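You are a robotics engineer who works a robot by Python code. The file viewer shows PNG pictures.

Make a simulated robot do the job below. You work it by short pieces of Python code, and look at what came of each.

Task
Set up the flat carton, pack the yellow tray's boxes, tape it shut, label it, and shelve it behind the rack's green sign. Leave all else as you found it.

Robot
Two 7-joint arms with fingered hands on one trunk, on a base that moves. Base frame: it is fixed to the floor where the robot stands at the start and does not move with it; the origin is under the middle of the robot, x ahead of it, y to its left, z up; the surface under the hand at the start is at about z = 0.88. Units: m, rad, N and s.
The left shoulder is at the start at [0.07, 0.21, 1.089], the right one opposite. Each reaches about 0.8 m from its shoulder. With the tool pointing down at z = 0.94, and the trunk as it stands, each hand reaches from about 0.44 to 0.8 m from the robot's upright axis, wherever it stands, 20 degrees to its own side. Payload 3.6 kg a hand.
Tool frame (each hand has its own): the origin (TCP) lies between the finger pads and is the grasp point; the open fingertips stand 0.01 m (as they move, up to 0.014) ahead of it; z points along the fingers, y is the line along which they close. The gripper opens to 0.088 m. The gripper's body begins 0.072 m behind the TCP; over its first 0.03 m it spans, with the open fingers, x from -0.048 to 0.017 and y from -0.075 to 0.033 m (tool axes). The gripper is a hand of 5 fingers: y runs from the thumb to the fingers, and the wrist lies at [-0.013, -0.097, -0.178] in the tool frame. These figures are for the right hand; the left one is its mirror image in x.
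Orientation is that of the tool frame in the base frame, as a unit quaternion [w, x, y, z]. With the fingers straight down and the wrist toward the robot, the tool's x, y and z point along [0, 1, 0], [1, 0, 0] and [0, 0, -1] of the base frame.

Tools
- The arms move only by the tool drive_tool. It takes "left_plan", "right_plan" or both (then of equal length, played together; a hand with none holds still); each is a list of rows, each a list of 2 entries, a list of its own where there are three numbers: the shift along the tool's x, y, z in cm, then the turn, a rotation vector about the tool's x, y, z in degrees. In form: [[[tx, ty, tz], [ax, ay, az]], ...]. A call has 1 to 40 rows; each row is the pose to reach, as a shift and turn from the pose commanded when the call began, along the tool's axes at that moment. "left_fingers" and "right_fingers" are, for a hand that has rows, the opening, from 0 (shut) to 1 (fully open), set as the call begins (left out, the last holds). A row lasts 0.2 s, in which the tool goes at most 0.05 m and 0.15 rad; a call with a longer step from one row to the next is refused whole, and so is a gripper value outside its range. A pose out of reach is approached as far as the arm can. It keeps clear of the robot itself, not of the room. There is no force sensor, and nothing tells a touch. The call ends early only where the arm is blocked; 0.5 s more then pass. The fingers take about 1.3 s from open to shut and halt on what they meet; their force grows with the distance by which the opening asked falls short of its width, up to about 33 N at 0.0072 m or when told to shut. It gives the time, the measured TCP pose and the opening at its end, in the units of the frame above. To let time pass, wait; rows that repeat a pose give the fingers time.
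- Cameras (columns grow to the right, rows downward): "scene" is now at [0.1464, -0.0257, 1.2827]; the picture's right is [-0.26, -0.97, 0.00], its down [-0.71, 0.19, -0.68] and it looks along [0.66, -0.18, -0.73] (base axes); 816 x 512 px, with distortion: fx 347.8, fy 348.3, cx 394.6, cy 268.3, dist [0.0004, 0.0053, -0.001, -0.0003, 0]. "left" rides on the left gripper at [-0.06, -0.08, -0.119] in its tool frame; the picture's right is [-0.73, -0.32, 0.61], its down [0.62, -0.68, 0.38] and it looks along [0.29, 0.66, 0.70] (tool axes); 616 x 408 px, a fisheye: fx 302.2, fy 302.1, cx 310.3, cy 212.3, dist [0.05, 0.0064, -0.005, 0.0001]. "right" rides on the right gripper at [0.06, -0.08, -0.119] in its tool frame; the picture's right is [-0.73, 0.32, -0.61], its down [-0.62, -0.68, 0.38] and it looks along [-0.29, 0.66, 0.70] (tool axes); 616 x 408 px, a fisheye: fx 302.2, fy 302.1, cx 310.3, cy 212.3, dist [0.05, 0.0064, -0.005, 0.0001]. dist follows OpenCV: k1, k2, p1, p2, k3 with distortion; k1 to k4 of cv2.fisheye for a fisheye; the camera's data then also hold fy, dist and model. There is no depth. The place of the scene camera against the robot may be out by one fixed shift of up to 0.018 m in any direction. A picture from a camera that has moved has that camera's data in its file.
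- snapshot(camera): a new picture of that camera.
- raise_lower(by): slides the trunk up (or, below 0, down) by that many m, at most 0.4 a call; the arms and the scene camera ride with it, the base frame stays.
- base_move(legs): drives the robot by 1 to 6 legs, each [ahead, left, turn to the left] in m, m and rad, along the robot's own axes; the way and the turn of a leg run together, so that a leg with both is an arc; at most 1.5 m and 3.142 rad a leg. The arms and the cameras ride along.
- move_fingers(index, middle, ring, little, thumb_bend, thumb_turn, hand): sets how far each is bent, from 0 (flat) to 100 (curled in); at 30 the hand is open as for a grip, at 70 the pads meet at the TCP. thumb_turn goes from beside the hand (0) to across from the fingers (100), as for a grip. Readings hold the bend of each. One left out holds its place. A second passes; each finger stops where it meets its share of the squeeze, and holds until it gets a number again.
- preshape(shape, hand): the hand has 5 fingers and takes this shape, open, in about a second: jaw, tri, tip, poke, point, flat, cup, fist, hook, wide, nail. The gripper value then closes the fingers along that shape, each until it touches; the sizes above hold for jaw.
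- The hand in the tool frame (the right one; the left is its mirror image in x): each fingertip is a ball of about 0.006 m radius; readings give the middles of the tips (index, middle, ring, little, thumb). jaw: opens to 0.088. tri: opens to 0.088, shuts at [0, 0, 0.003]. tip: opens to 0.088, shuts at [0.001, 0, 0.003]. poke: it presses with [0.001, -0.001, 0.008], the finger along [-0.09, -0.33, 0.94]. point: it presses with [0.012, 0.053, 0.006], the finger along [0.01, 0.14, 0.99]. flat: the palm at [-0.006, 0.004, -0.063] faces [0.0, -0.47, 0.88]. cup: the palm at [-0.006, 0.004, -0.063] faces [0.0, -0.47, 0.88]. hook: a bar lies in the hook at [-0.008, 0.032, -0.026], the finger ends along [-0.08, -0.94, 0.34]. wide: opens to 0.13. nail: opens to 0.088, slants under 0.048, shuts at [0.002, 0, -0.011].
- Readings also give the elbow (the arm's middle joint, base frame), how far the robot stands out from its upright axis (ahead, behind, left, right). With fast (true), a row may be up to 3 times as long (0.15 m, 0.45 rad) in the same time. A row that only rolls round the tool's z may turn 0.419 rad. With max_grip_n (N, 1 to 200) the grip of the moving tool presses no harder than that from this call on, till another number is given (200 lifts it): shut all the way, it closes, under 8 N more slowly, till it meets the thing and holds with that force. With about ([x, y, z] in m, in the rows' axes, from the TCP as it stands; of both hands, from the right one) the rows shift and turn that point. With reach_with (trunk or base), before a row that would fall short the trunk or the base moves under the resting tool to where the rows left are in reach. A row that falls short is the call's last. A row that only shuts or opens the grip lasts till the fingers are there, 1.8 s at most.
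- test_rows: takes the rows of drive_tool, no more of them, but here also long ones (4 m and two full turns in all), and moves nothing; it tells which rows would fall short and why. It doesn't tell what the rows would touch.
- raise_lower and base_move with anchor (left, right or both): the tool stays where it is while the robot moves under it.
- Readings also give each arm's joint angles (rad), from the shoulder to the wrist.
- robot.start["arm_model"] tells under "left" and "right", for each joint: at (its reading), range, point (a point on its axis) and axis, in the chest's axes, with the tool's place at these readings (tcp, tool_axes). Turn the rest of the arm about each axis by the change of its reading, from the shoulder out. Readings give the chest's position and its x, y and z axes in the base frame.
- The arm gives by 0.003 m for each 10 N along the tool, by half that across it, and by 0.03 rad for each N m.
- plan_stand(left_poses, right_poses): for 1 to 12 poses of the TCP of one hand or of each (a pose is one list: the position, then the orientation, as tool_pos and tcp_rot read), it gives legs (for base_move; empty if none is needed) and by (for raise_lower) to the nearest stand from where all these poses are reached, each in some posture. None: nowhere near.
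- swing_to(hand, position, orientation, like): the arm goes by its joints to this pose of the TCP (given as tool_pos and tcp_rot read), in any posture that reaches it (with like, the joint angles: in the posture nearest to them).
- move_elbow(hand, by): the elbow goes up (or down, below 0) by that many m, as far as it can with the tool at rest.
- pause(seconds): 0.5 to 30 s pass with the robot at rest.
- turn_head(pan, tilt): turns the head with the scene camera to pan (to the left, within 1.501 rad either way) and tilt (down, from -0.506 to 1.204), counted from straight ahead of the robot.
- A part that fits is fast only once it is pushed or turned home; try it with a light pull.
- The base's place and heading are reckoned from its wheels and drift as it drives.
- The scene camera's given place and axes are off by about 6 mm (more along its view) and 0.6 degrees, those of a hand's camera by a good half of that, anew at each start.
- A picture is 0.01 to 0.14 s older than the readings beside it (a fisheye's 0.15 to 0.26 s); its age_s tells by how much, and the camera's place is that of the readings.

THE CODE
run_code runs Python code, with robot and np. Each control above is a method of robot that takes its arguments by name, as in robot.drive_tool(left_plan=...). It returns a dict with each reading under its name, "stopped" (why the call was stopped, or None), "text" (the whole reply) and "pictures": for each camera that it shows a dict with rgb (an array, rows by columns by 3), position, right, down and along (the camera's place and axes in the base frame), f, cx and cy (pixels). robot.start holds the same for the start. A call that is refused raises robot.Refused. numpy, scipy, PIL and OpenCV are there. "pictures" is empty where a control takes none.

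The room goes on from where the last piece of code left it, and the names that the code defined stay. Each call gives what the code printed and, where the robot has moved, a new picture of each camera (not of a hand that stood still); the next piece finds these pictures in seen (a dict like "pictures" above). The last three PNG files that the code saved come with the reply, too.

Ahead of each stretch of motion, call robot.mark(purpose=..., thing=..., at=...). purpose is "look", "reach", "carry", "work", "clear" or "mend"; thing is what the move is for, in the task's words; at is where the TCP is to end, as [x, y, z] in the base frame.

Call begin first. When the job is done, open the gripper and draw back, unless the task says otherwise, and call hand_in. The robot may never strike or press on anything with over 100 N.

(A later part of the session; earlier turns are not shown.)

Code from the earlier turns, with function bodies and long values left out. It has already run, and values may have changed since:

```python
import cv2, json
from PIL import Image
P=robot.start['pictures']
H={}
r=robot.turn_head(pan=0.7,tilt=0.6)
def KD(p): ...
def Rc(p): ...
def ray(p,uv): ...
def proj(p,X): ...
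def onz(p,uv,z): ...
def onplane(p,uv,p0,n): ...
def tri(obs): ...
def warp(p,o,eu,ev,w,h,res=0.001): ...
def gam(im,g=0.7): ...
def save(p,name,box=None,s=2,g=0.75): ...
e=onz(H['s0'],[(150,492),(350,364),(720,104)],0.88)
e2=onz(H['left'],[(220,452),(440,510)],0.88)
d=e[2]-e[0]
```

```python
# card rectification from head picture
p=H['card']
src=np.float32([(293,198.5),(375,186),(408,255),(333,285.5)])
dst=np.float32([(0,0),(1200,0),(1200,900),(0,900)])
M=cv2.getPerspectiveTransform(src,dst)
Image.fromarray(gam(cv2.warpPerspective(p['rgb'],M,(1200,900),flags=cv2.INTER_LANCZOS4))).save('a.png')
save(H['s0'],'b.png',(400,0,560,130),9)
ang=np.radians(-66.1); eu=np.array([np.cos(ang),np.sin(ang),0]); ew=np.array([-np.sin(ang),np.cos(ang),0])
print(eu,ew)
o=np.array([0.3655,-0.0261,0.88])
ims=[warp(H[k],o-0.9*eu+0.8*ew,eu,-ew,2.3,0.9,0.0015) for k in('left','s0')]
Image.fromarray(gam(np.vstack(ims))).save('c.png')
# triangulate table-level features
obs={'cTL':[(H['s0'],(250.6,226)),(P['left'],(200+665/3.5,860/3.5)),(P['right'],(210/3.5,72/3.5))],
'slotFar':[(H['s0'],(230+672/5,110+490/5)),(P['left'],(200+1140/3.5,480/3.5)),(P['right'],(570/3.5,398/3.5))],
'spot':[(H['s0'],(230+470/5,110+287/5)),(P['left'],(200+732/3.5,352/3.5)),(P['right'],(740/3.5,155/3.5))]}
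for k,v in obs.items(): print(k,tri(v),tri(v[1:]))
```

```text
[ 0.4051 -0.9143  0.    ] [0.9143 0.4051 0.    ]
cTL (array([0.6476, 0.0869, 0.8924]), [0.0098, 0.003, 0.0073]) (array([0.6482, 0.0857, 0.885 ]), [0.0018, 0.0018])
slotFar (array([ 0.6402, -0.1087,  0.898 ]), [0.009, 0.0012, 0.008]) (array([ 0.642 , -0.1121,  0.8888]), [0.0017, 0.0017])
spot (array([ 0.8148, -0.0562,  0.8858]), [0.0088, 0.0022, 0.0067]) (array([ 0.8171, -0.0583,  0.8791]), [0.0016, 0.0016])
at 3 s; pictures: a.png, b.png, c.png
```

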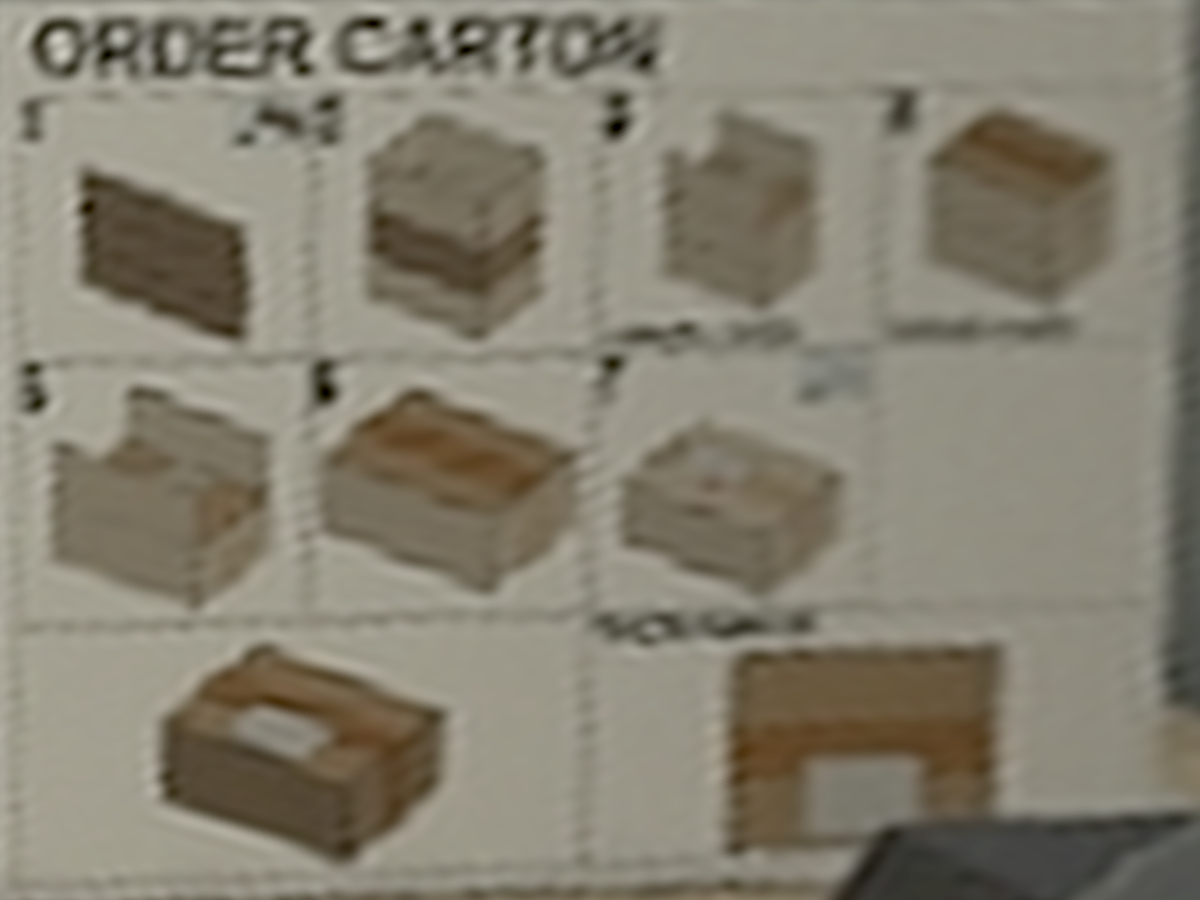

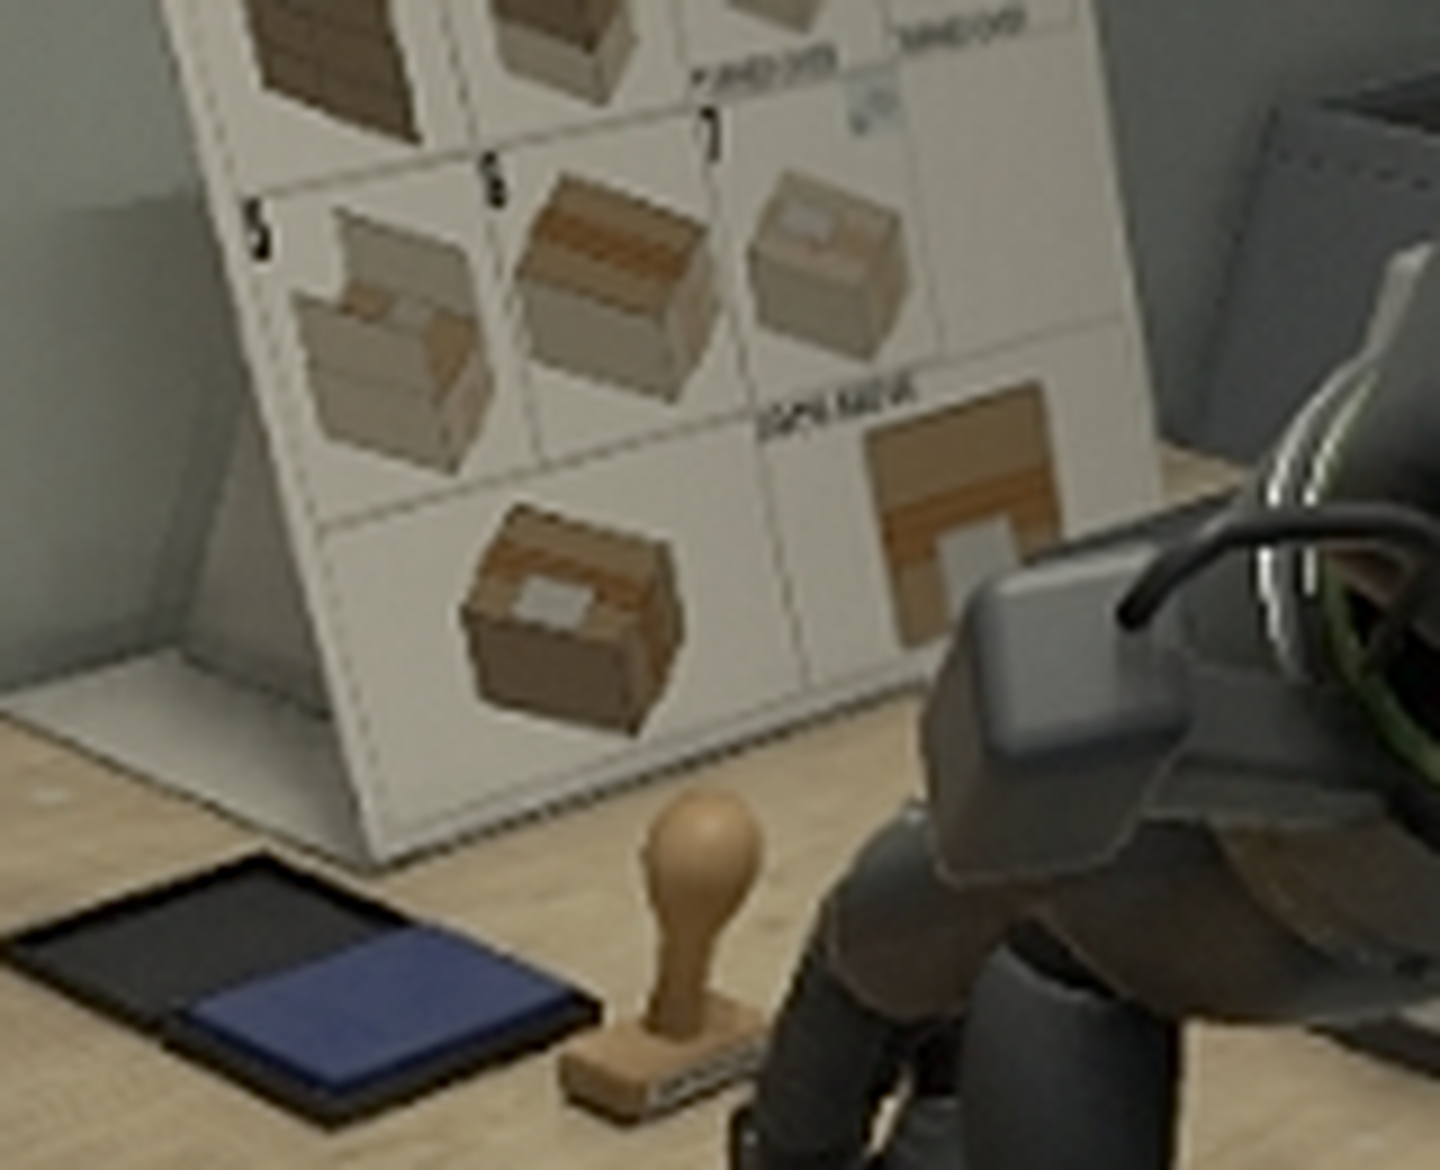

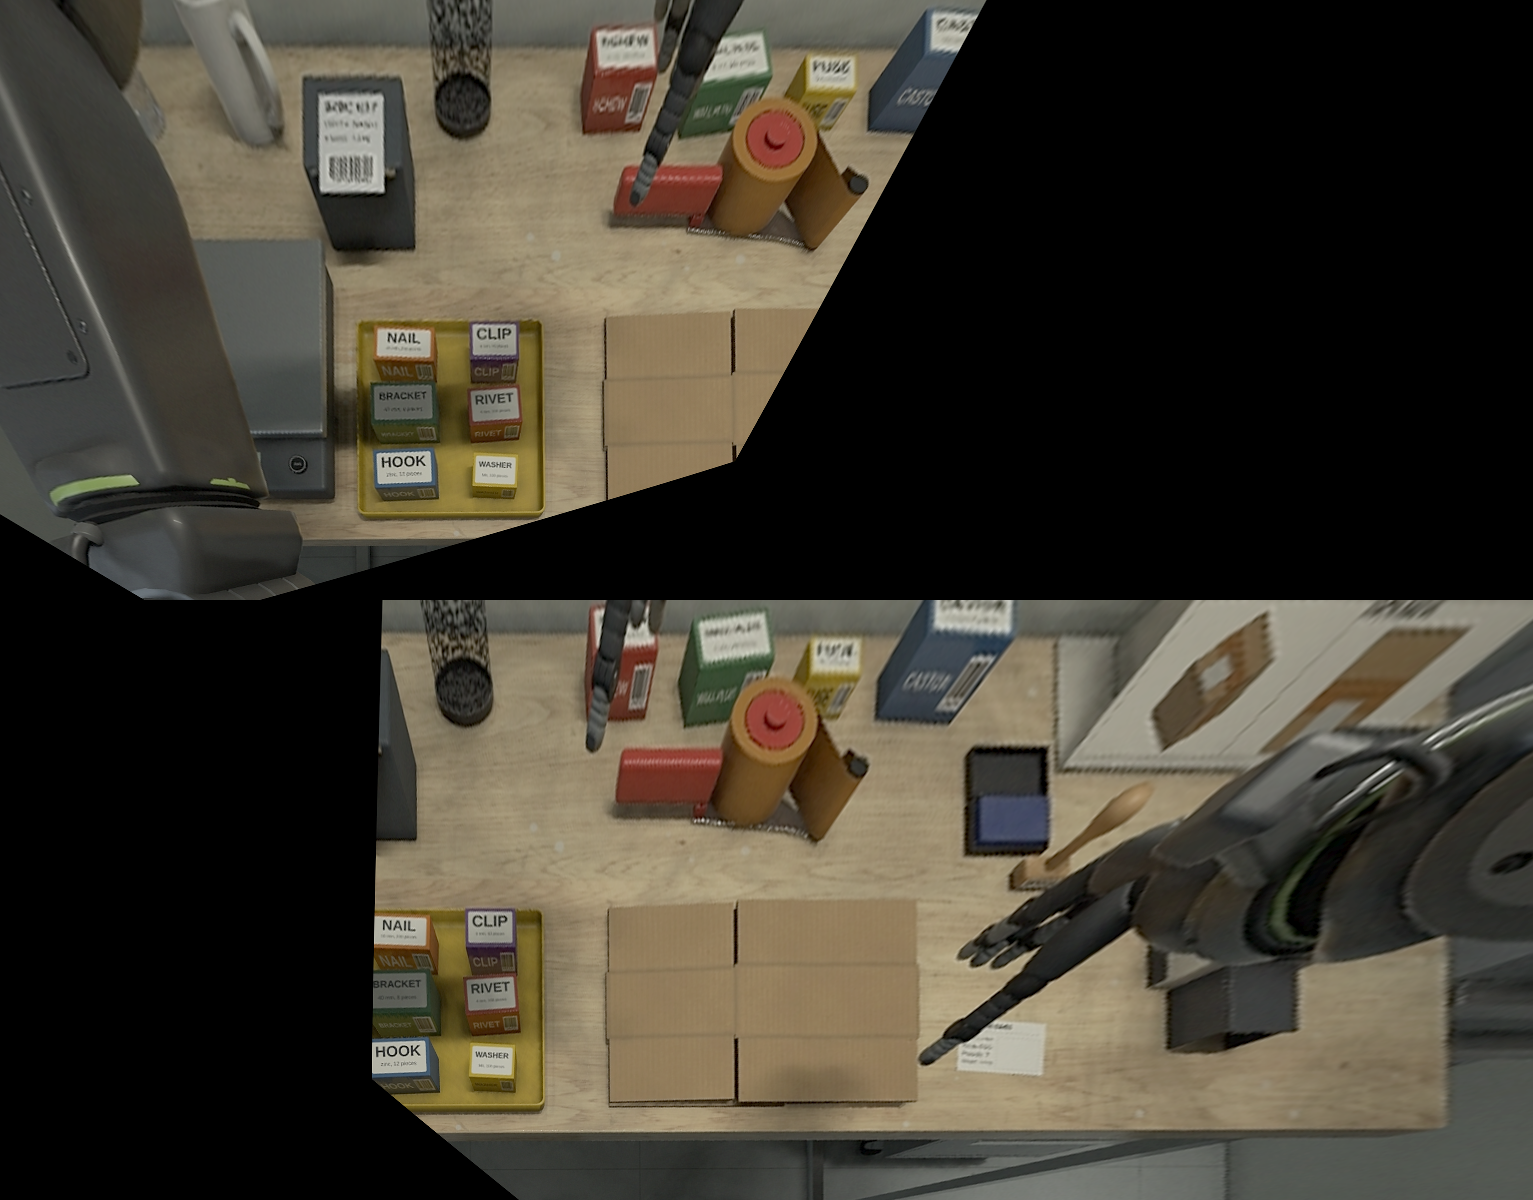

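```python
robot.mark(purpose="look", thing="rack with the green sign", at=[0.4993,-0.2729,1.0355])
r=robot.turn_head(pan=1.5,tilt=0.2); H['L']=robot.snapshot(camera='scene')['pictures']['scene']
r=robot.turn_head(pan=-1.5,tilt=0.2); H['R']=robot.snapshot(camera='scene')['pictures']['scene']
Image.fromarray(gam(np.hstack([H['L']['rgb'],H['R']['rgb']]),0.55)).save('a.png')
```

```text
at 8 s; pictures: scene, a.png
```

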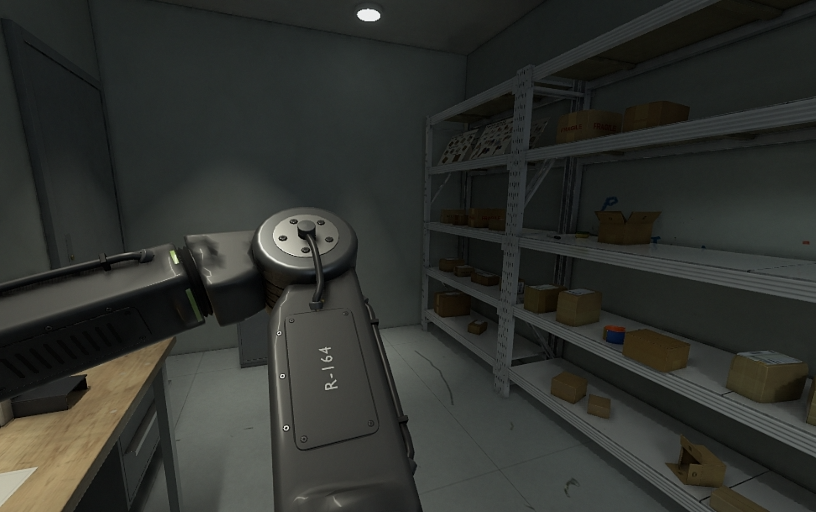

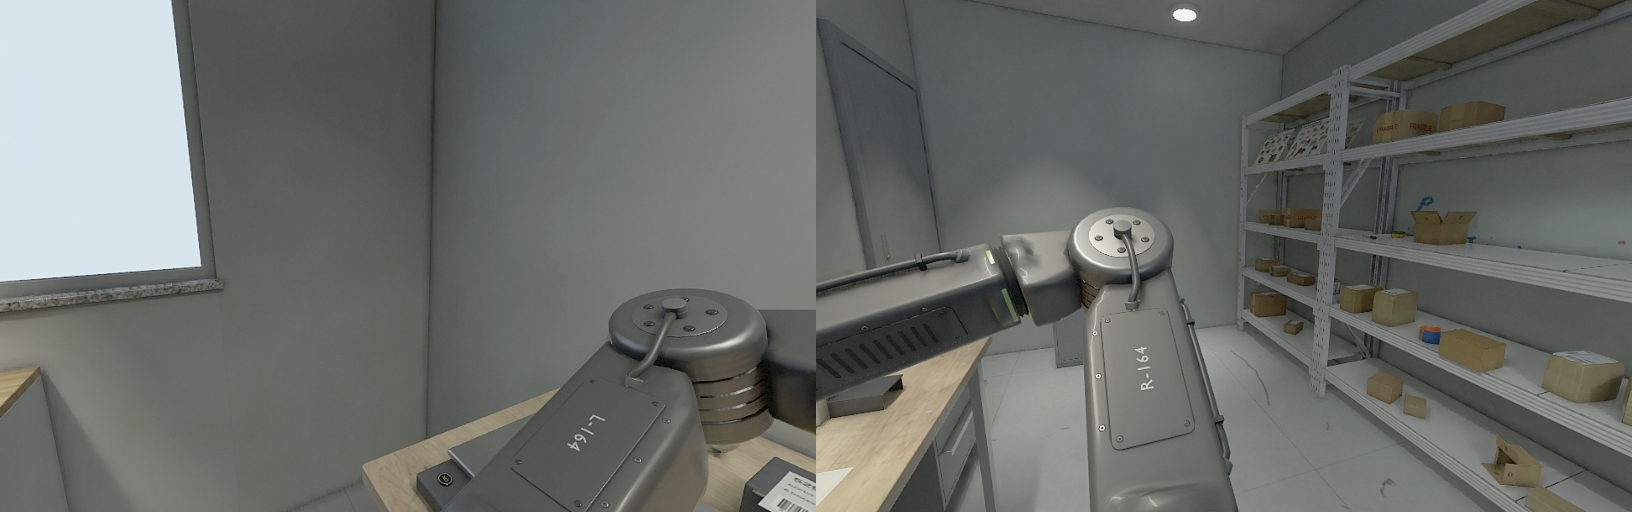

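```python
src=r'''
import numpy as np, cv2
from PIL import Image, ImageDraw
from scipy.spatial.transform import Rotation as Rot, Slerp
from scipy.optimize import least_squares
def q2R(q): return Rot.from_quat([q[1],q[2],q[3],q[0]]).as_matrix()
def R2q(R): q=Rot.from_matrix(R).as_quat(); return [float(q[3]),float(q[0]),float(q[1]),float(q[2])]
def rv(a,deg): a=np.array(a,float); return Rot.from_rotvec(a/np.linalg.norm(a)*np.radians(deg)).as_matrix()
def Rx(d): return rv([1,0,0],d)
def Ry(d): return rv([0,1,0],d)
def Rz(d): return rv([0,0,1],d)
def unit(v): v=np.array(v,float); return v/np.linalg.norm(v)
def A(*a): return np.array(a,float)
def Rzy(z,y):
    z=unit(z); y=np.array(y,float); y=unit(y-z*(y@z)); return np.c_[np.cross(y,z),y,z]
DOWN=Rzy([0,0,-1],[1,0,0])
def angd(R1,R2): return np.degrees(Rot.from_matrix(R1.T@R2).magnitude())
def rod(a,t):
    K=np.array([[0,-a[2],a[1]],[a[2],0,-a[0]],[-a[1],a[0],0]]); return np.eye(3)+np.sin(t)*K+(1-np.cos(t))*K@K
AM=robot.start['arm_model']
for h in AM:
    m=AM[h]; m['ax']=np.array([unit(a) for a in m['axis']]); m['pt']=np.array(m['point']); m['rg']=np.array(m['range'])
    m['R0']=Rot.from_matrix(np.array(m['tool_axes']).T).as_matrix()
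def fk(h,q,full=False):
    m=AM[h]; R=np.eye(3); t=np.zeros(3); pts=[];axs=[]
    for i in range(7):
        pts.append(R@m['pt'][i]+t); axs.append(R@m['ax'][i])
        Ri=rod(m['ax'][i],q[i]-m['at'][i]); t=t+R@(m['pt'][i]-Ri@m['pt'][i]); R=R@Ri
    p=R@np.array(m['tcp'])+t; Rt=R@m['R0']
    return (p,Rt,np.array(pts),np.array(axs)) if full else (p,Rt)
def ik(h,p,R,q0,it=60,null=0.05):
    # chest frame
    m=AM[h]; q=np.array(q0,float); mid=m['rg'].mean(1); half=(m['rg'][:,1]-m['rg'][:,0])/2
    for k in range(it):
        pp,RR,pts,axs=fk(h,q,True)
        e=np.r_[p-pp,0.3*Rot.from_matrix(R@RR.T).as_rotvec()]
        J=np.vstack([np.cross(axs,pp-pts).T,0.3*axs.T])
        s=(q-mid)/half; w=1/(1+20*np.maximum(0,np.abs(s)-0.85)/0.15)
        Jw=J*w; Ji=(w[:,None])*Jw.T@np.linalg.inv(Jw@Jw.T+1e-5*np.eye(6))
        dq=Ji@e
        if k<it-15: dq+=(np.eye(7)-Ji@J)@(-null*s**5*3)
        n=np.abs(dq).max(); 
        if n>0.3: dq*=0.3/n
        q=np.clip(q+dq,m['rg'][:,0],m['rg'][:,1])
    pp,RR=fk(h,q)
    return q,np.linalg.norm(p-pp),angd(R,RR)
def margin(h,q): m=AM[h]; return float(np.minimum(q-m['rg'][:,0],m['rg'][:,1]-q).min())
'''
open('kin.py','w').write(src); exec(src)
for h in('left','right'):
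    p,R,pts,axs=fk(h,AM[h]['at'],True)
    print(h,'joint pts in tool',(pts-p)@R, 'axes in tool',axs[-2:]@R)
    print(np.linalg.norm(pts[3]-pts[1]),np.linalg.norm(pts[5]-pts[3]))
t=robot.test_rows(right_plan=[[[0,10,0],[0,0,0]],[[0,60,0],[0,0,0]]])
print({k:v for k,v in t.items() if k!='pictures'})
t=robot.test_rows(right_plan=[[[0,10,0],[0,0,0]]])
print({k:v for k,v in t.items() if k!='pictures'})
```

```text
left joint pts in tool [[ 0.0542 -0.4887 -0.0141]
 [ 0.1222 -0.4887 -0.0142]
 [ 0.1718 -0.4192 -0.0483]
 [ 0.2629 -0.2416 -0.1328]
 [ 0.1913 -0.1791 -0.1549]
 [ 0.0126 -0.0969 -0.1778]
 [ 0.0126 -0.0638 -0.1339]] axes in tool [[-0.4065 -0.7297  0.5499]
 [ 0.     -0.6019 -0.7986]]
0.3081239361036399 0.2926225896953275
right joint pts in tool [[ 0.1297 -0.4262 -0.0517]
 [ 0.0618 -0.4262 -0.0518]
 [-0.0111 -0.4076 -0.1048]
 [-0.1728 -0.3361 -0.23  ]
 [-0.133  -0.2473 -0.2238]
 [-0.0126 -0.0968 -0.1778]
 [-0.0126 -0.0637 -0.1339]] axes in tool [[-0.6089  0.6335 -0.4774]
 [-0.      0.6018  0.7987]]
0.30805588778661575 0.2927076698687617
{'stopped': None, 'text': 'right hand would fall short: row 2 (row 2: joint 1, 2 at its end (1 is at the shoulder); short by 0.396 m and 0.0 rad; no clear posture reaches the last pose from here; it does with the base 0.45 m ahead and 0.0 to the left; with reach_with the robot looks for a place from which the rows are in reach)\nright fingertips at the last pose, as now bent (base frame): [[1.147, -0.267, 1.035], [1.148, -0.281, 1.034], [1.148, -0.295, 1.037], [1.146, -0.308, 1.053], [1.048, -0.272, 1.036]]', 'right hand would fall short': 'row 2 (row 2: joint 1, 2 at its end (1 is at the shoulder); short by 0.396 m and 0.0 rad; no clear posture reaches the last pose from here; it does with the base 0.45 m ahead and 0.0 to the left; with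 reach_with the robot looks for a place from which the rows are in reach)', 'right fingertips at the last pose, as now bent (base frame)': [[1.147, -0.267, 1.035], [1.148, -0.281, 1.034], [1.148, -0.295, 1.037], [1.146, -0.308, 1.053], [1.048, -0.272, 1.036]]}
{'stopped': None, 'text': 'every row is in reach\nright fingertips at the last pose, as now bent (base frame): [[0.647, -0.267, 1.035], [0.648, -0.281, 1.034], [0.648, -0.295, 1.037], [0.646, -0.308, 1.053], [0.548, -0.272, 1.036]]', 'every row is in reach': '', 'right fingertips at the last pose, as now bent (base frame)': [[0.647, -0.267, 1.035], [0.648, -0.281, 1.034], [0.648, -0.295, 1.037], [0.646, -0.308, 1.053], [0.548, -0.272, 1.036]]}
at 8 s; pictures: scene
```

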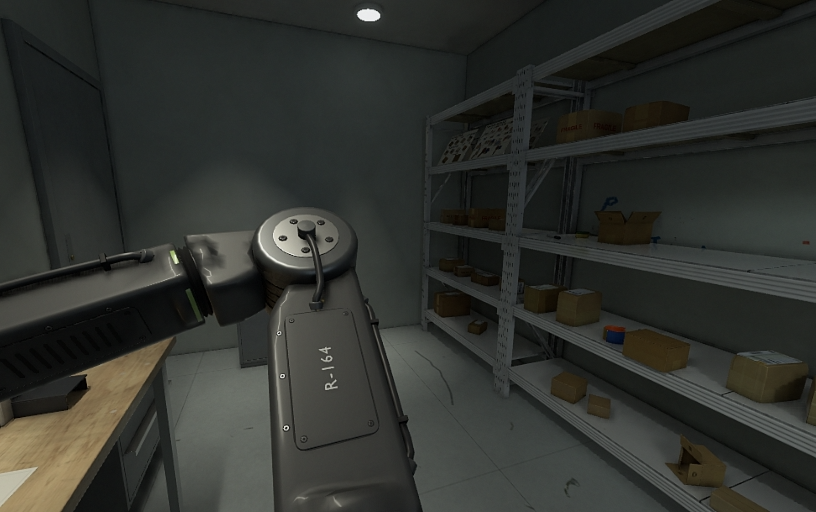

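```python
robot.mark(purpose="reach", thing="flat carton", at=[0.66,-0.45,1.2])
r=robot.turn_head(pan=0.0,tilt=0.85)
r=robot.raise_lower(by=0.18)
th=0.417; disp=A(0.093,-0.406); c,s=np.cos(-th/2),np.sin(-th/2)
v=A(c*disp[0]-s*disp[1],s*disp[0]+c*disp[1])/(np.sin(th/2)/(th/2))
r=robot.base_move(legs=[[float(v[0]),float(v[1]),th]])
print(r['text'])
```

```text
clock: 15.2
left_tool_pos: [0.5685, -0.1001, 1.2544]
left_tcp_rot: [0.0, 0.544, 0.839, -0.001]
left_width: 0.0877
left_shape: jaw
left_bend: [30.0, 30.0, 30.0, 30.0, 30.0, 97.0]
left_fingertips: [[-0.0052, 0.0488, 0.0017], [0.009, 0.0498, 0.0037], [0.0225, 0.0502, 0.0007], [0.0359, 0.048, -0.0158], [0.0003, -0.0503, 0.0012]]
left_joint angles: [2.028, 0.569, -1.648, 1.698, 1.389, -1.415, 1.148]
left_elbow: [0.2415, 0.0396, 1.386]
right_tool_pos: [0.6576, -0.4531, 1.2187]
right_tcp_rot: [0.0, 0.545, 0.839, -0.002]
right_width: 0.0876
right_shape: jaw
right_bend: [30.0, 30.0, 30.0, 30.0, 30.0, 97.0]
right_fingertips: [[0.004, 0.0487, 0.0026], [-0.0092, 0.0494, 0.0023], [-0.0232, 0.05, -0.0002], [-0.0354, 0.048, -0.0159], [0.0, -0.0502, 0.0012]]
right_joint angles: [-0.335, 2.231, 0.468, 2.049, 1.639, -0.876, 0.915]
right_elbow: [0.4168, -0.7503, 1.4465]
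trunk travel left (down, up): [-0.804, 0.136]
robot x, y, heading: [0.091, -0.4114, 0.422]
stands out: [0.626, 0.267, 0.418, 0.522]
chest position: [0.0942, -0.4075, 1.2691]
chest axes: [[0.9139, 0.4059, -0.0028], [-0.4059, 0.9139, -0.0012], [0.002, 0.0023, 1.0]]
head pan, tilt: [0.0, 0.848]
at 15 s; pictures: scene, right, left
```

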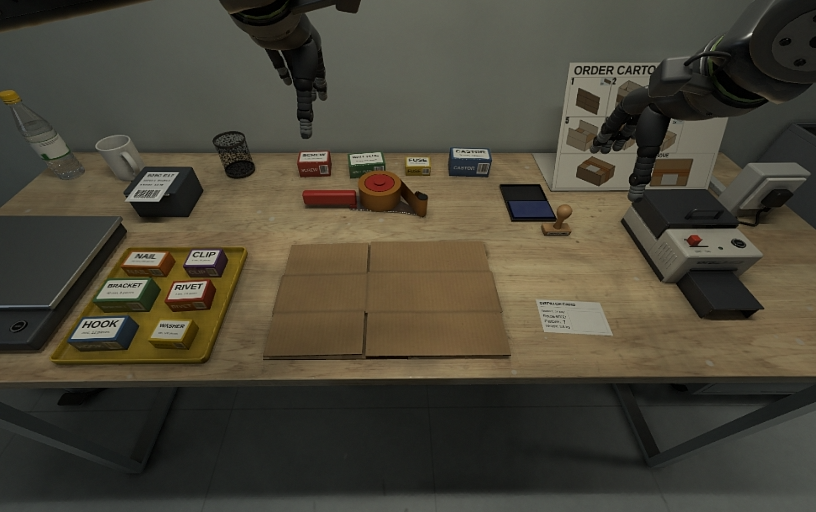

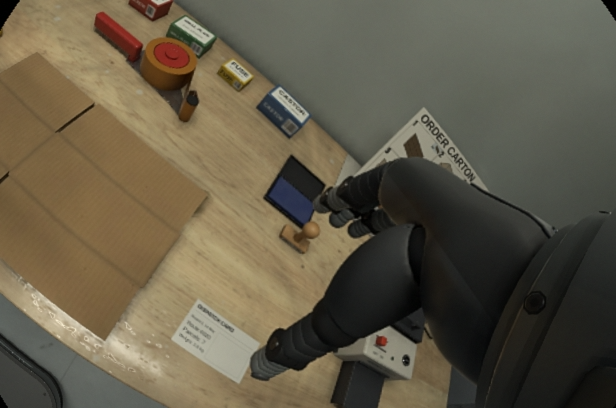

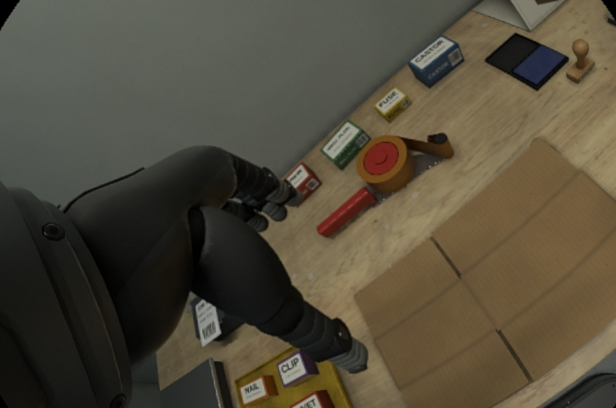

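```python
R1=r; V1=dict(seen); R0_=robot.start
def tips(r,h): return np.array(r[h+'_tool_pos'])+np.array(r[h+'_fingertips'])@q2R(r[h+'_tcp_rot']).T
def crop_mark(p,X,c=None,half=45,s=6,rad=0.006):
    uv=proj(p,X); c=uv.mean(0) if c is None else np.array(c)
    x0,y0=int(c[0]-half),int(c[1]-half)
    im=Image.fromarray(gam(p['rgb'],0.55)).crop((x0,y0,x0+2*half,y0+2*half)).resize((2*half*s,2*half*s),Image.BICUBIC)
    d=ImageDraw.Draw(im)
    for k,(u,v) in enumerate(uv):
        rr=rad*p['f']/np.linalg.norm(np.array(X[k])-p['position'])*s
        a,b=(u-x0+.5)*s,(v-y0+.5)*s
        d.ellipse([a-rr,b-rr,a+rr,b+rr],outline=(255,0,0)); 
    d.text((3,3),f'{x0},{y0} s{s}',fill=(255,255,0))
    return np.array(im)
row1=[crop_mark(H['s0'],tips(R0_,'left')),crop_mark(H['s0'],tips(R0_,'right')),crop_mark(H['left'],tips(R0_,'left'))]
row2=[crop_mark(V1['scene'],tips(R1,'left')),crop_mark(V1['scene'],tips(R1,'right')),crop_mark(H['card'],tips(R0_,'right'))]
Image.fromarray(np.vstack([np.hstack(row1),np.hstack(row2)])).save('a.png')
row=[crop_mark(V1[h],tips(R1,h),half=110,s=4) for h in('left','right')]
Image.fromarray(np.hstack(row)).save('b.png')
print(V1['scene']['position'],V1['left']['position'],V1['right']['position'])
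```

```text
[ 0.2262 -0.3482  1.4584] [ 0.5215 -0.1855  1.3728] [ 0.5615 -0.4315  1.3363]
at 15 s; pictures: a.png, b.png
```

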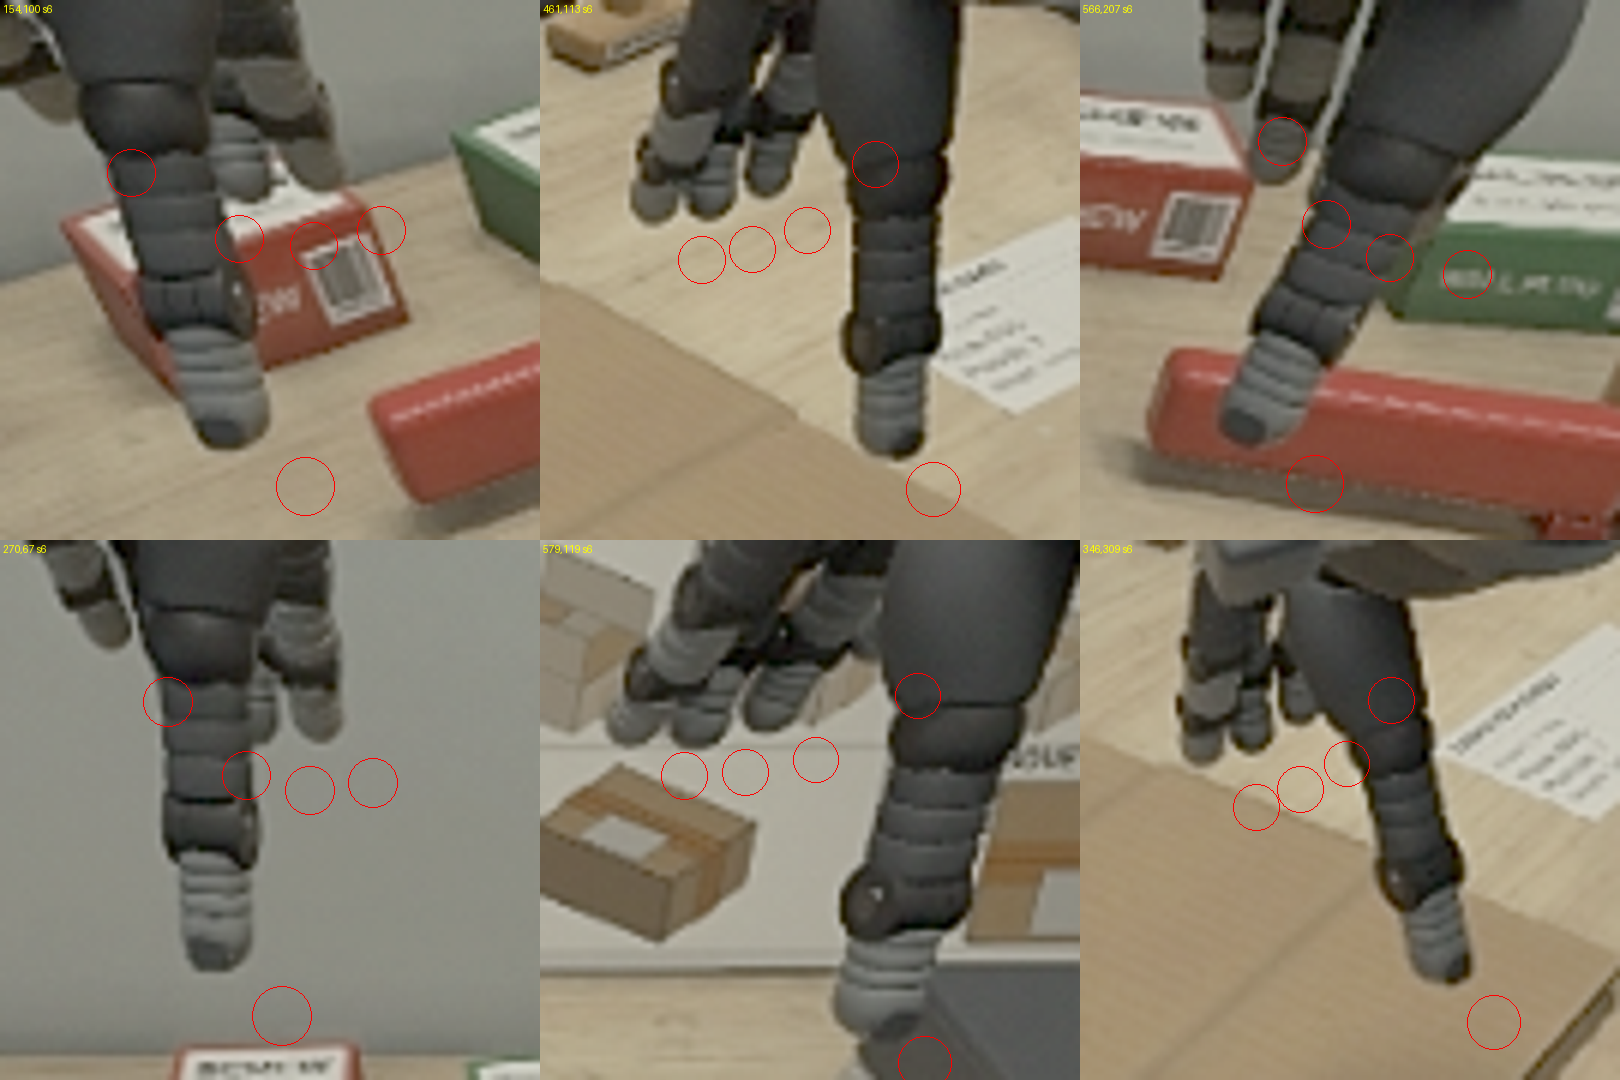

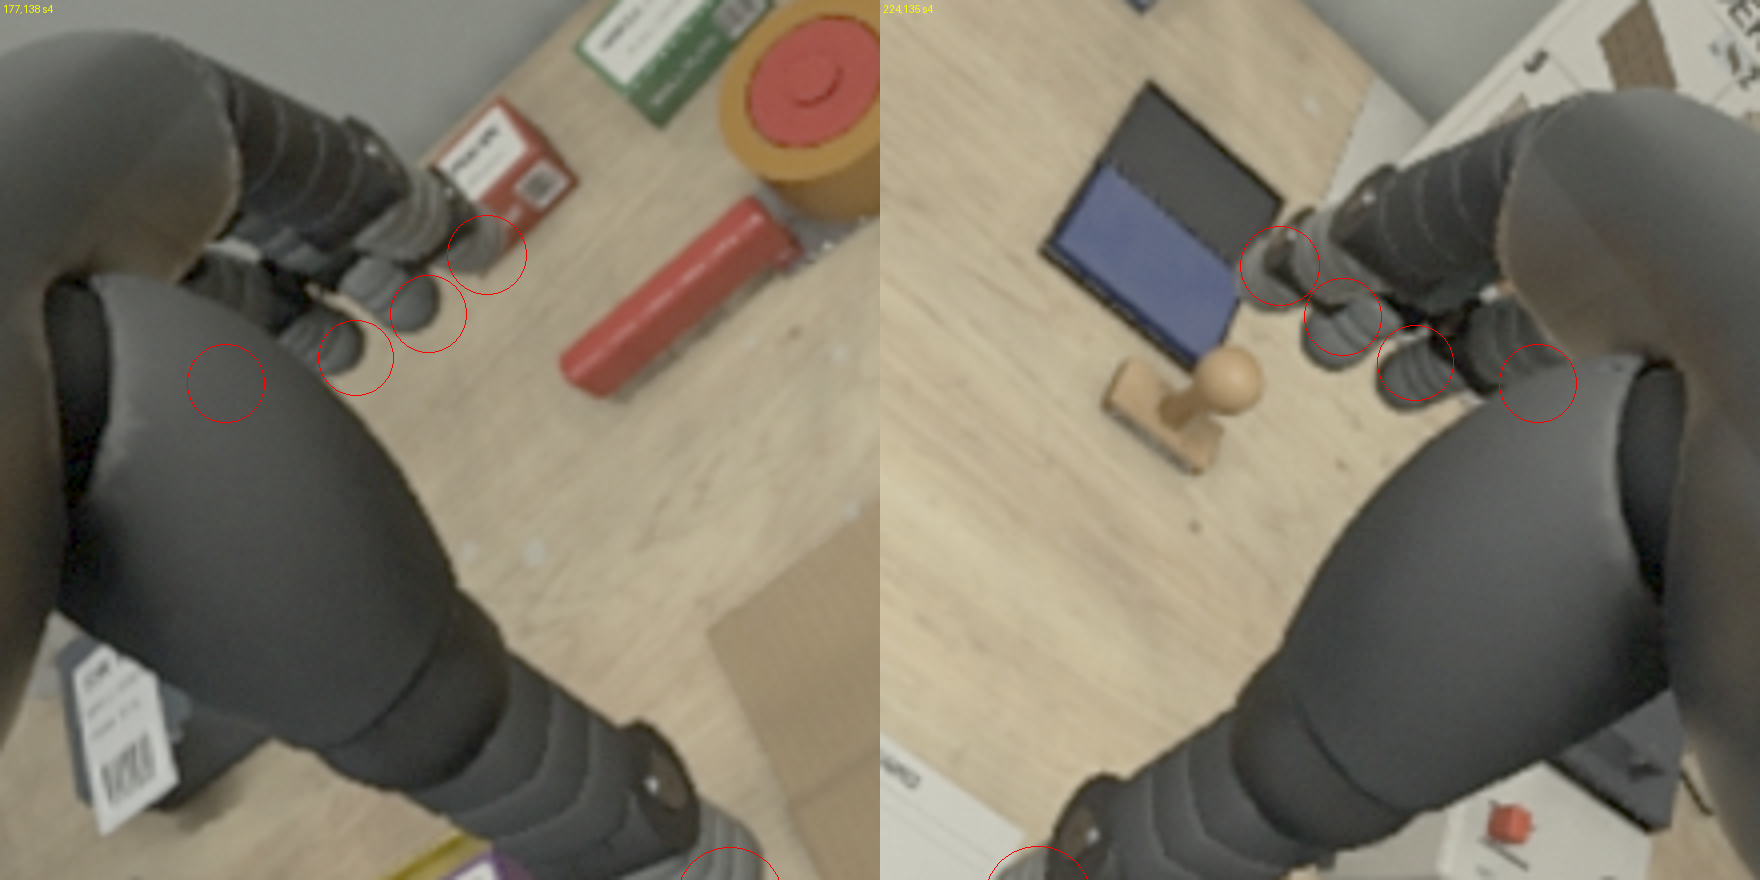

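```python
def toppatch(p,z=0.88,res=0.0015):
    oo=A(0.3655,-0.0261,z)-0.6*eu+0.78*ew
    im=warp(p,oo,eu,-ew,1.9,0.8,res)
    return im,oo
views={'s0':(H['s0'],'scene',0,R0_),'sl':(H['left'],'scene',0,R0_),'sc':(H['card'],'scene',0,R0_),'r0':(P['right'],'right',0,R0_),'l0':(P['left'],'left',0,R0_),
 's1':(V1['scene'],'scene',1,R1),'r1':(V1['right'],'right',1,R1),'l1':(V1['left'],'left',1,R1)}
res=0.0015
T={}
for k,(p,_,_,_) in views.items():
    im,oo=toppatch(p); g=cv2.cvtColor(im,cv2.COLOR_RGB2GRAY).astype(np.float32)
    hsv=cv2.cvtColor(im,cv2.COLOR_RGB2HSV)
    T[k]=(cv2.GaussianBlur(g,(0,0),1.3)-cv2.GaussianBlur(g,(0,0),7),g,hsv)
tracks=[]
ref='s1'; hs=22; sr=32
g0,graw,hsv=T[ref]
for v in range(60,g0.shape[0]-60,26):
  for u in range(60,g0.shape[1]-60,26):
    pa=g0[v-hs:v+hs+1,u-hs:u+hs+1]; raw=graw[v-hs:v+hs+1,u-hs:u+hs+1]
    if raw.min()<0.62*np.median(raw) or np.median(raw)<70: continue
    ob={ref:proj(views[ref][0],oo+u*res*eu-v*res*ew)[0]}
    for k in T:
        if k==ref: continue
        sa=T[k][0][v-hs-sr:v+hs+sr+1,u-hs-sr:u+hs+sr+1]
        m=cv2.matchTemplate(sa,pa,cv2.TM_CCOEFF_NORMED); _,mx,_,(a,b)=cv2.minMaxLoc(m)
        if mx<0.72 or min(a,b)<2 or max(a,b)>2*sr-2: continue
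        m2=m.copy(); m2[max(0,b-6):b+7,max(0,a-6):a+7]=-1
        if m2.max()>mx-0.12: continue
        da=0.5*(m[b,a-1]-m[b,a+1])/(m[b,a-1]-2*mx+m[b,a+1]); db=0.5*(m[b-1,a]-m[b+1,a])/(m[b-1,a]-2*mx+m[b+1,a])
        ob[k]=proj(views[k][0],oo+(u+a+da-sr)*res*eu-(v+b+db-sr)*res*ew)[0]
    if len(ob)>=2: tracks.append((oo+u*res*eu-v*res*ew,ob))
print(len(tracks),{k:sum(k in t[1] for t in tracks) for k in views})
def c2(x0,y0,s,a,b,ox=0,oy=0): return (x0+(a-ox)/s-.5,y0+(b-oy)/s-.5)
ft=[('s0','left',4,c2(154,100,6,228,415)),('s0','left',0,c2(154,100,6,320,165)),('s0','left',1,c2(154,100,6,245,175)),
('s0','right',4,c2(461,113,6,890,430,540)),('s0','right',0,c2(461,113,6,655,200,540)),('s0','right',1,c2(461,113,6,708,196,540)),('s0','right',2,c2(461,113,6,768,173,540)),
('sl','left',4,c2(566,207,6,1255,412,1080)),('sl','left',2,c2(566,207,6,1275,160,1080)),('sl','left',3,c2(566,207,6,1226,75,1080)),
('s1','left',4,c2(270,67,6,216,938,0,540)),('s1','left',0,c2(270,67,6,319,718,0,540)),('s1','left',3,c2(270,67,6,108,626,0,540)),
('s1','right',0,c2(579,119,6,632,721,540,540)),('s1','right',1,c2(579,119,6,698,723,540,540)),('s1','right',2,c2(579,119,6,770,706,540,540)),
('sc','right',4,c2(346,309,6,1443,953,1080,540)),('sc','right',0,c2(346,309,6,1202,741,1080,540)),('sc','right',1,c2(346,309,6,1251,729,1080,540)),('sc','right',2,c2(346,309,6,1298,701,1080,540)),
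('l1','left',0,c2(177,138,4,470,235)),('l1','left',1,c2(177,138,4,403,294)),('l1','left',2,c2(177,138,4,327,340)),
('r1','right',0,c2(224,135,4,1273,274,880)),('r1','right',1,c2(224,135,4,1337,333,880)),('r1','right',2,c2(224,135,4,1411,374,880))]
def corr(p,cam,cal,head):
    q=dict(p); R=Rc(p); c=cal[cam]
    pos=np.array(p['position'])+c[:3]@R
    if cam=='scene': pos=pos+Rz(np.degrees(head))@cal['shift']
    Rn=Rot.from_rotvec(c[3:6]).as_matrix()@R
    q['position']=pos; q['right'],q['down'],q['along']=Rn
    return q
def unpack(x): return {'scene':x[0:6],'left':x[6:12],'right':x[12:18],'shift':x[18:21]},x[21:24],x[24]
def resid(x,ret=False):
    cal,dr,zt=unpack(x); C={}; out=[]
    for k,(p,cam,b,rr) in views.items(): C[k]=corr(p,cam,cal,rr['robot x, y, heading'][2])
    for k,h,i,uv in ft: out+=list((proj(C[k],tips(views[k][3],h)[i])[0]-uv)/(1.2 if k[0]=='s' else 2.0))
    n1=len(out)
    for k in C:
        if views[k][2]==0:
            Rd=Rz(np.degrees(dr[2])); q=C[k]; q['position']=Rd@q['position']+A(dr[0],dr[1],0)
            for a in('right','down','along'): q[a]=Rd@q[a]
    for k in C:
        if k==ref: continue
        idx=[t for t in tracks if k in t[1]]
        if not idx: continue
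        uv0=np.array([t[1][ref] for t in idx]); uv1=np.array([t[1][k] for t in idx])
        X=onz(C[ref],uv0,zt); car=np.array([(0.1<((t[0]-o)@eu)<0.40 or -0.02<((t[0]-o)@eu)<0.5) and 0.02<((t[0]-o)@ew)<0.36 for t in idx])
        X2=onz(C[k],uv1,zt)
        e=((X-X2)[:,:2]/0.0015); e[car]*=0.05
        out+=list(e.ravel())
    n2=len(out)
    pr=np.r_[x[0:3]/A(.004,.004,.007),x[3:6]/.008,x[6:9]/.0025,x[9:12]/.005,x[12:15]/.0025,x[15:18]/.005,x[18:21]/.01,x[21:23]/.01,x[23]/.01,(x[24]-0.88)/.01]
    if ret: return np.array(out[:n1]),np.array(out[n1:])
    return np.r_[out,pr]
x0=np.zeros(25); x0[24]=0.88
sol=least_squares(resid,x0,loss='soft_l1',x_scale=0.005)
CAL,dr,ZT=unpack(sol.x); print(CAL,dr,ZT)
a,b=resid(sol.x,True); print(np.round(a,1)); print(np.percentile(np.abs(b),[50,80,95]))
print(np.sqrt(np.diag(np.linalg.inv(sol.jac.T@sol.jac))))
```

```text
144 {'s0': 98, 'sl': 65, 'sc': 57, 'r0': 42, 'l0': 38, 's1': 144, 'r1': 78, 'l1': 72}
{'scene': array([ 0.0063,  0.0054, -0.0042, -0.003 , -0.0053,  0.0042]), 'left': array([ 0.0033,  0.0025, -0.0024, -0.0012, -0.0054, -0.0007]), 'right': array([ 0.0005, -0.0022, -0.0017,  0.0093, -0.0035, -0.0017]), 'shift': array([ 0.0001, -0.0028, -0.0121])} [ 0.0005 -0.0081  0.0046] 0.8821351780308573
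[-0.2 -1.4 -0.6 -0.8  0.3 -0.2 -0.4 -0.   0.7  0.9  0.4  0.2 -0.2  0.8  0.2 -1.   0.1  0.1  0.8  0.3  0.4  0.2  0.1 -0.2  0.5  0.6  1.4 -0.1  0.8
 -0.8  0.6 -0.2 -0.4  0.4  0.9  1.3  0.4  0.6  0.3  1.  -1.3  0.7 -0.   0.7  0.6  0.4 -0.2 -0.5 -0.3 -1.8 -0.6 -1.2]
[0.1709 0.3878 1.5911]
[0.0006 0.0008 0.0004 0.0005 0.0008 0.0006 0.0008 0.0007 0.0012 0.0014 0.0016 0.0008 0.0006 0.0007 0.001  0.0012 0.001  0.0008 0.0008 0.0007 0.0009
 0.0005 0.0006 0.0005 0.0008]
at 15 s; pictures: none, as the robot has not moved
```

```python
LAST=R1
FR={'R':np.eye(3),'t':np.zeros(3)}   # base = R@T + t
def toB(p): return np.array(p)@FR['R'].T+FR['t']
def toT(p): return (np.array(p)-FR['t'])@FR['R']
def cam(p,name,r=None):
    r=r or LAST
    q=corr(p,name,CAL,r['robot x, y, heading'][2]); q['position']=toT(q['position'])
    for a in('right','down','along'): q[a]=FR['R'].T@q[a]
    return q
def topview(p,x0,x1,y0,y1,z,res=0.001,grid=0.05,g=0.7):
    im=gam(warp(p,A(x1,y1,z),A(0,-1,0),A(-1,0,0),y1-y0,x1-x0,res),g)
    im=Image.fromarray(im); d=ImageDraw.Draw(im)
    if grid:
        for x in np.arange(np.ceil(x0/grid)*grid,x1,grid):
            d.text((1,(x1-x)/res-5),f'{x:.2f}',fill=(0,255,255))
            for y in np.arange(np.ceil(y0/grid)*grid,y1,grid):
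                a,b=(y1-y)/res,(x1-x)/res; d.line([a-3,b,a+3,b],fill=(0,255,255)); d.line([a,b-3,a,b+3],fill=(0,255,255))
        for y in np.arange(np.ceil(y0/grid)*grid,y1,grid): d.text(((y1-y)/res-12,1),f'{y:.2f}',fill=(0,255,255))
    return np.array(im)
p=cam(V1['scene'],'scene')
g=cv2.cvtColor(p['rgb'],cv2.COLOR_RGB2GRAY).astype(float)
pts=[]
for u in range(30,800,40):
    col=g[366:392,u-4:u+5].mean(1); dd=col[:-1]-col[1:]; k=dd.argmax(); w=np.maximum(dd[k-1:k+2],0); pts.append((u,366+k+.5+(w[2]-w[0])/w.sum()))
E=onz(p,pts,ZT); c=E.mean(0); dd=np.linalg.svd(E-c)[2][0]; dd=dd*np.sign(dd[1]); nx=A(dd[1],-dd[0],0)
print(np.round((E-c)@nx,4),np.degrees(np.arctan2(nx[1],nx[0])))
cc=onz(p,[(264,357),(510,354)],ZT+0.008).mean(0)
FR['R']=np.c_[nx,A(-nx[1],nx[0],0),A(0,0,1)]; t=c+((cc-c)@dd)*dd; t[2]=0; FR['t']=t
print(FR, 'robot',toT(LAST['robot x, y, heading'][:2]+[0]))
C1={k:cam(V1[k],k) for k in V1}
Image.fromarray(topview(C1['scene'],-0.03,0.75,-0.75,0.75,ZT,0.001)).save('a.png')
Image.fromarray(np.hstack([topview(C1[k],0,0.38,-0.28,0.28,ZT+0.010,0.0007) for k in('left','right')])).save('b.png')
```

```text
[ 0.      0.0001 -0.     -0.0002 -0.0004 -0.0002  0.     -0.0001  0.0002  0.0002  0.0001  0.0002  0.0003  0.0002  0.0002  0.0002 -0.0001 -0.0003
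 -0.0001 -0.0003] 24.59763452929137
{'R': array([[ 0.9093, -0.4162,  0.    ],
       [ 0.4162,  0.9093,  0.    ],
       [ 0.    ,  0.    ,  1.    ]]), 't': array([ 0.4488, -0.2518,  0.    ])} robot [-0.3917  0.0038  0.    ]
at 15 s; pictures: a.png, b.png
```

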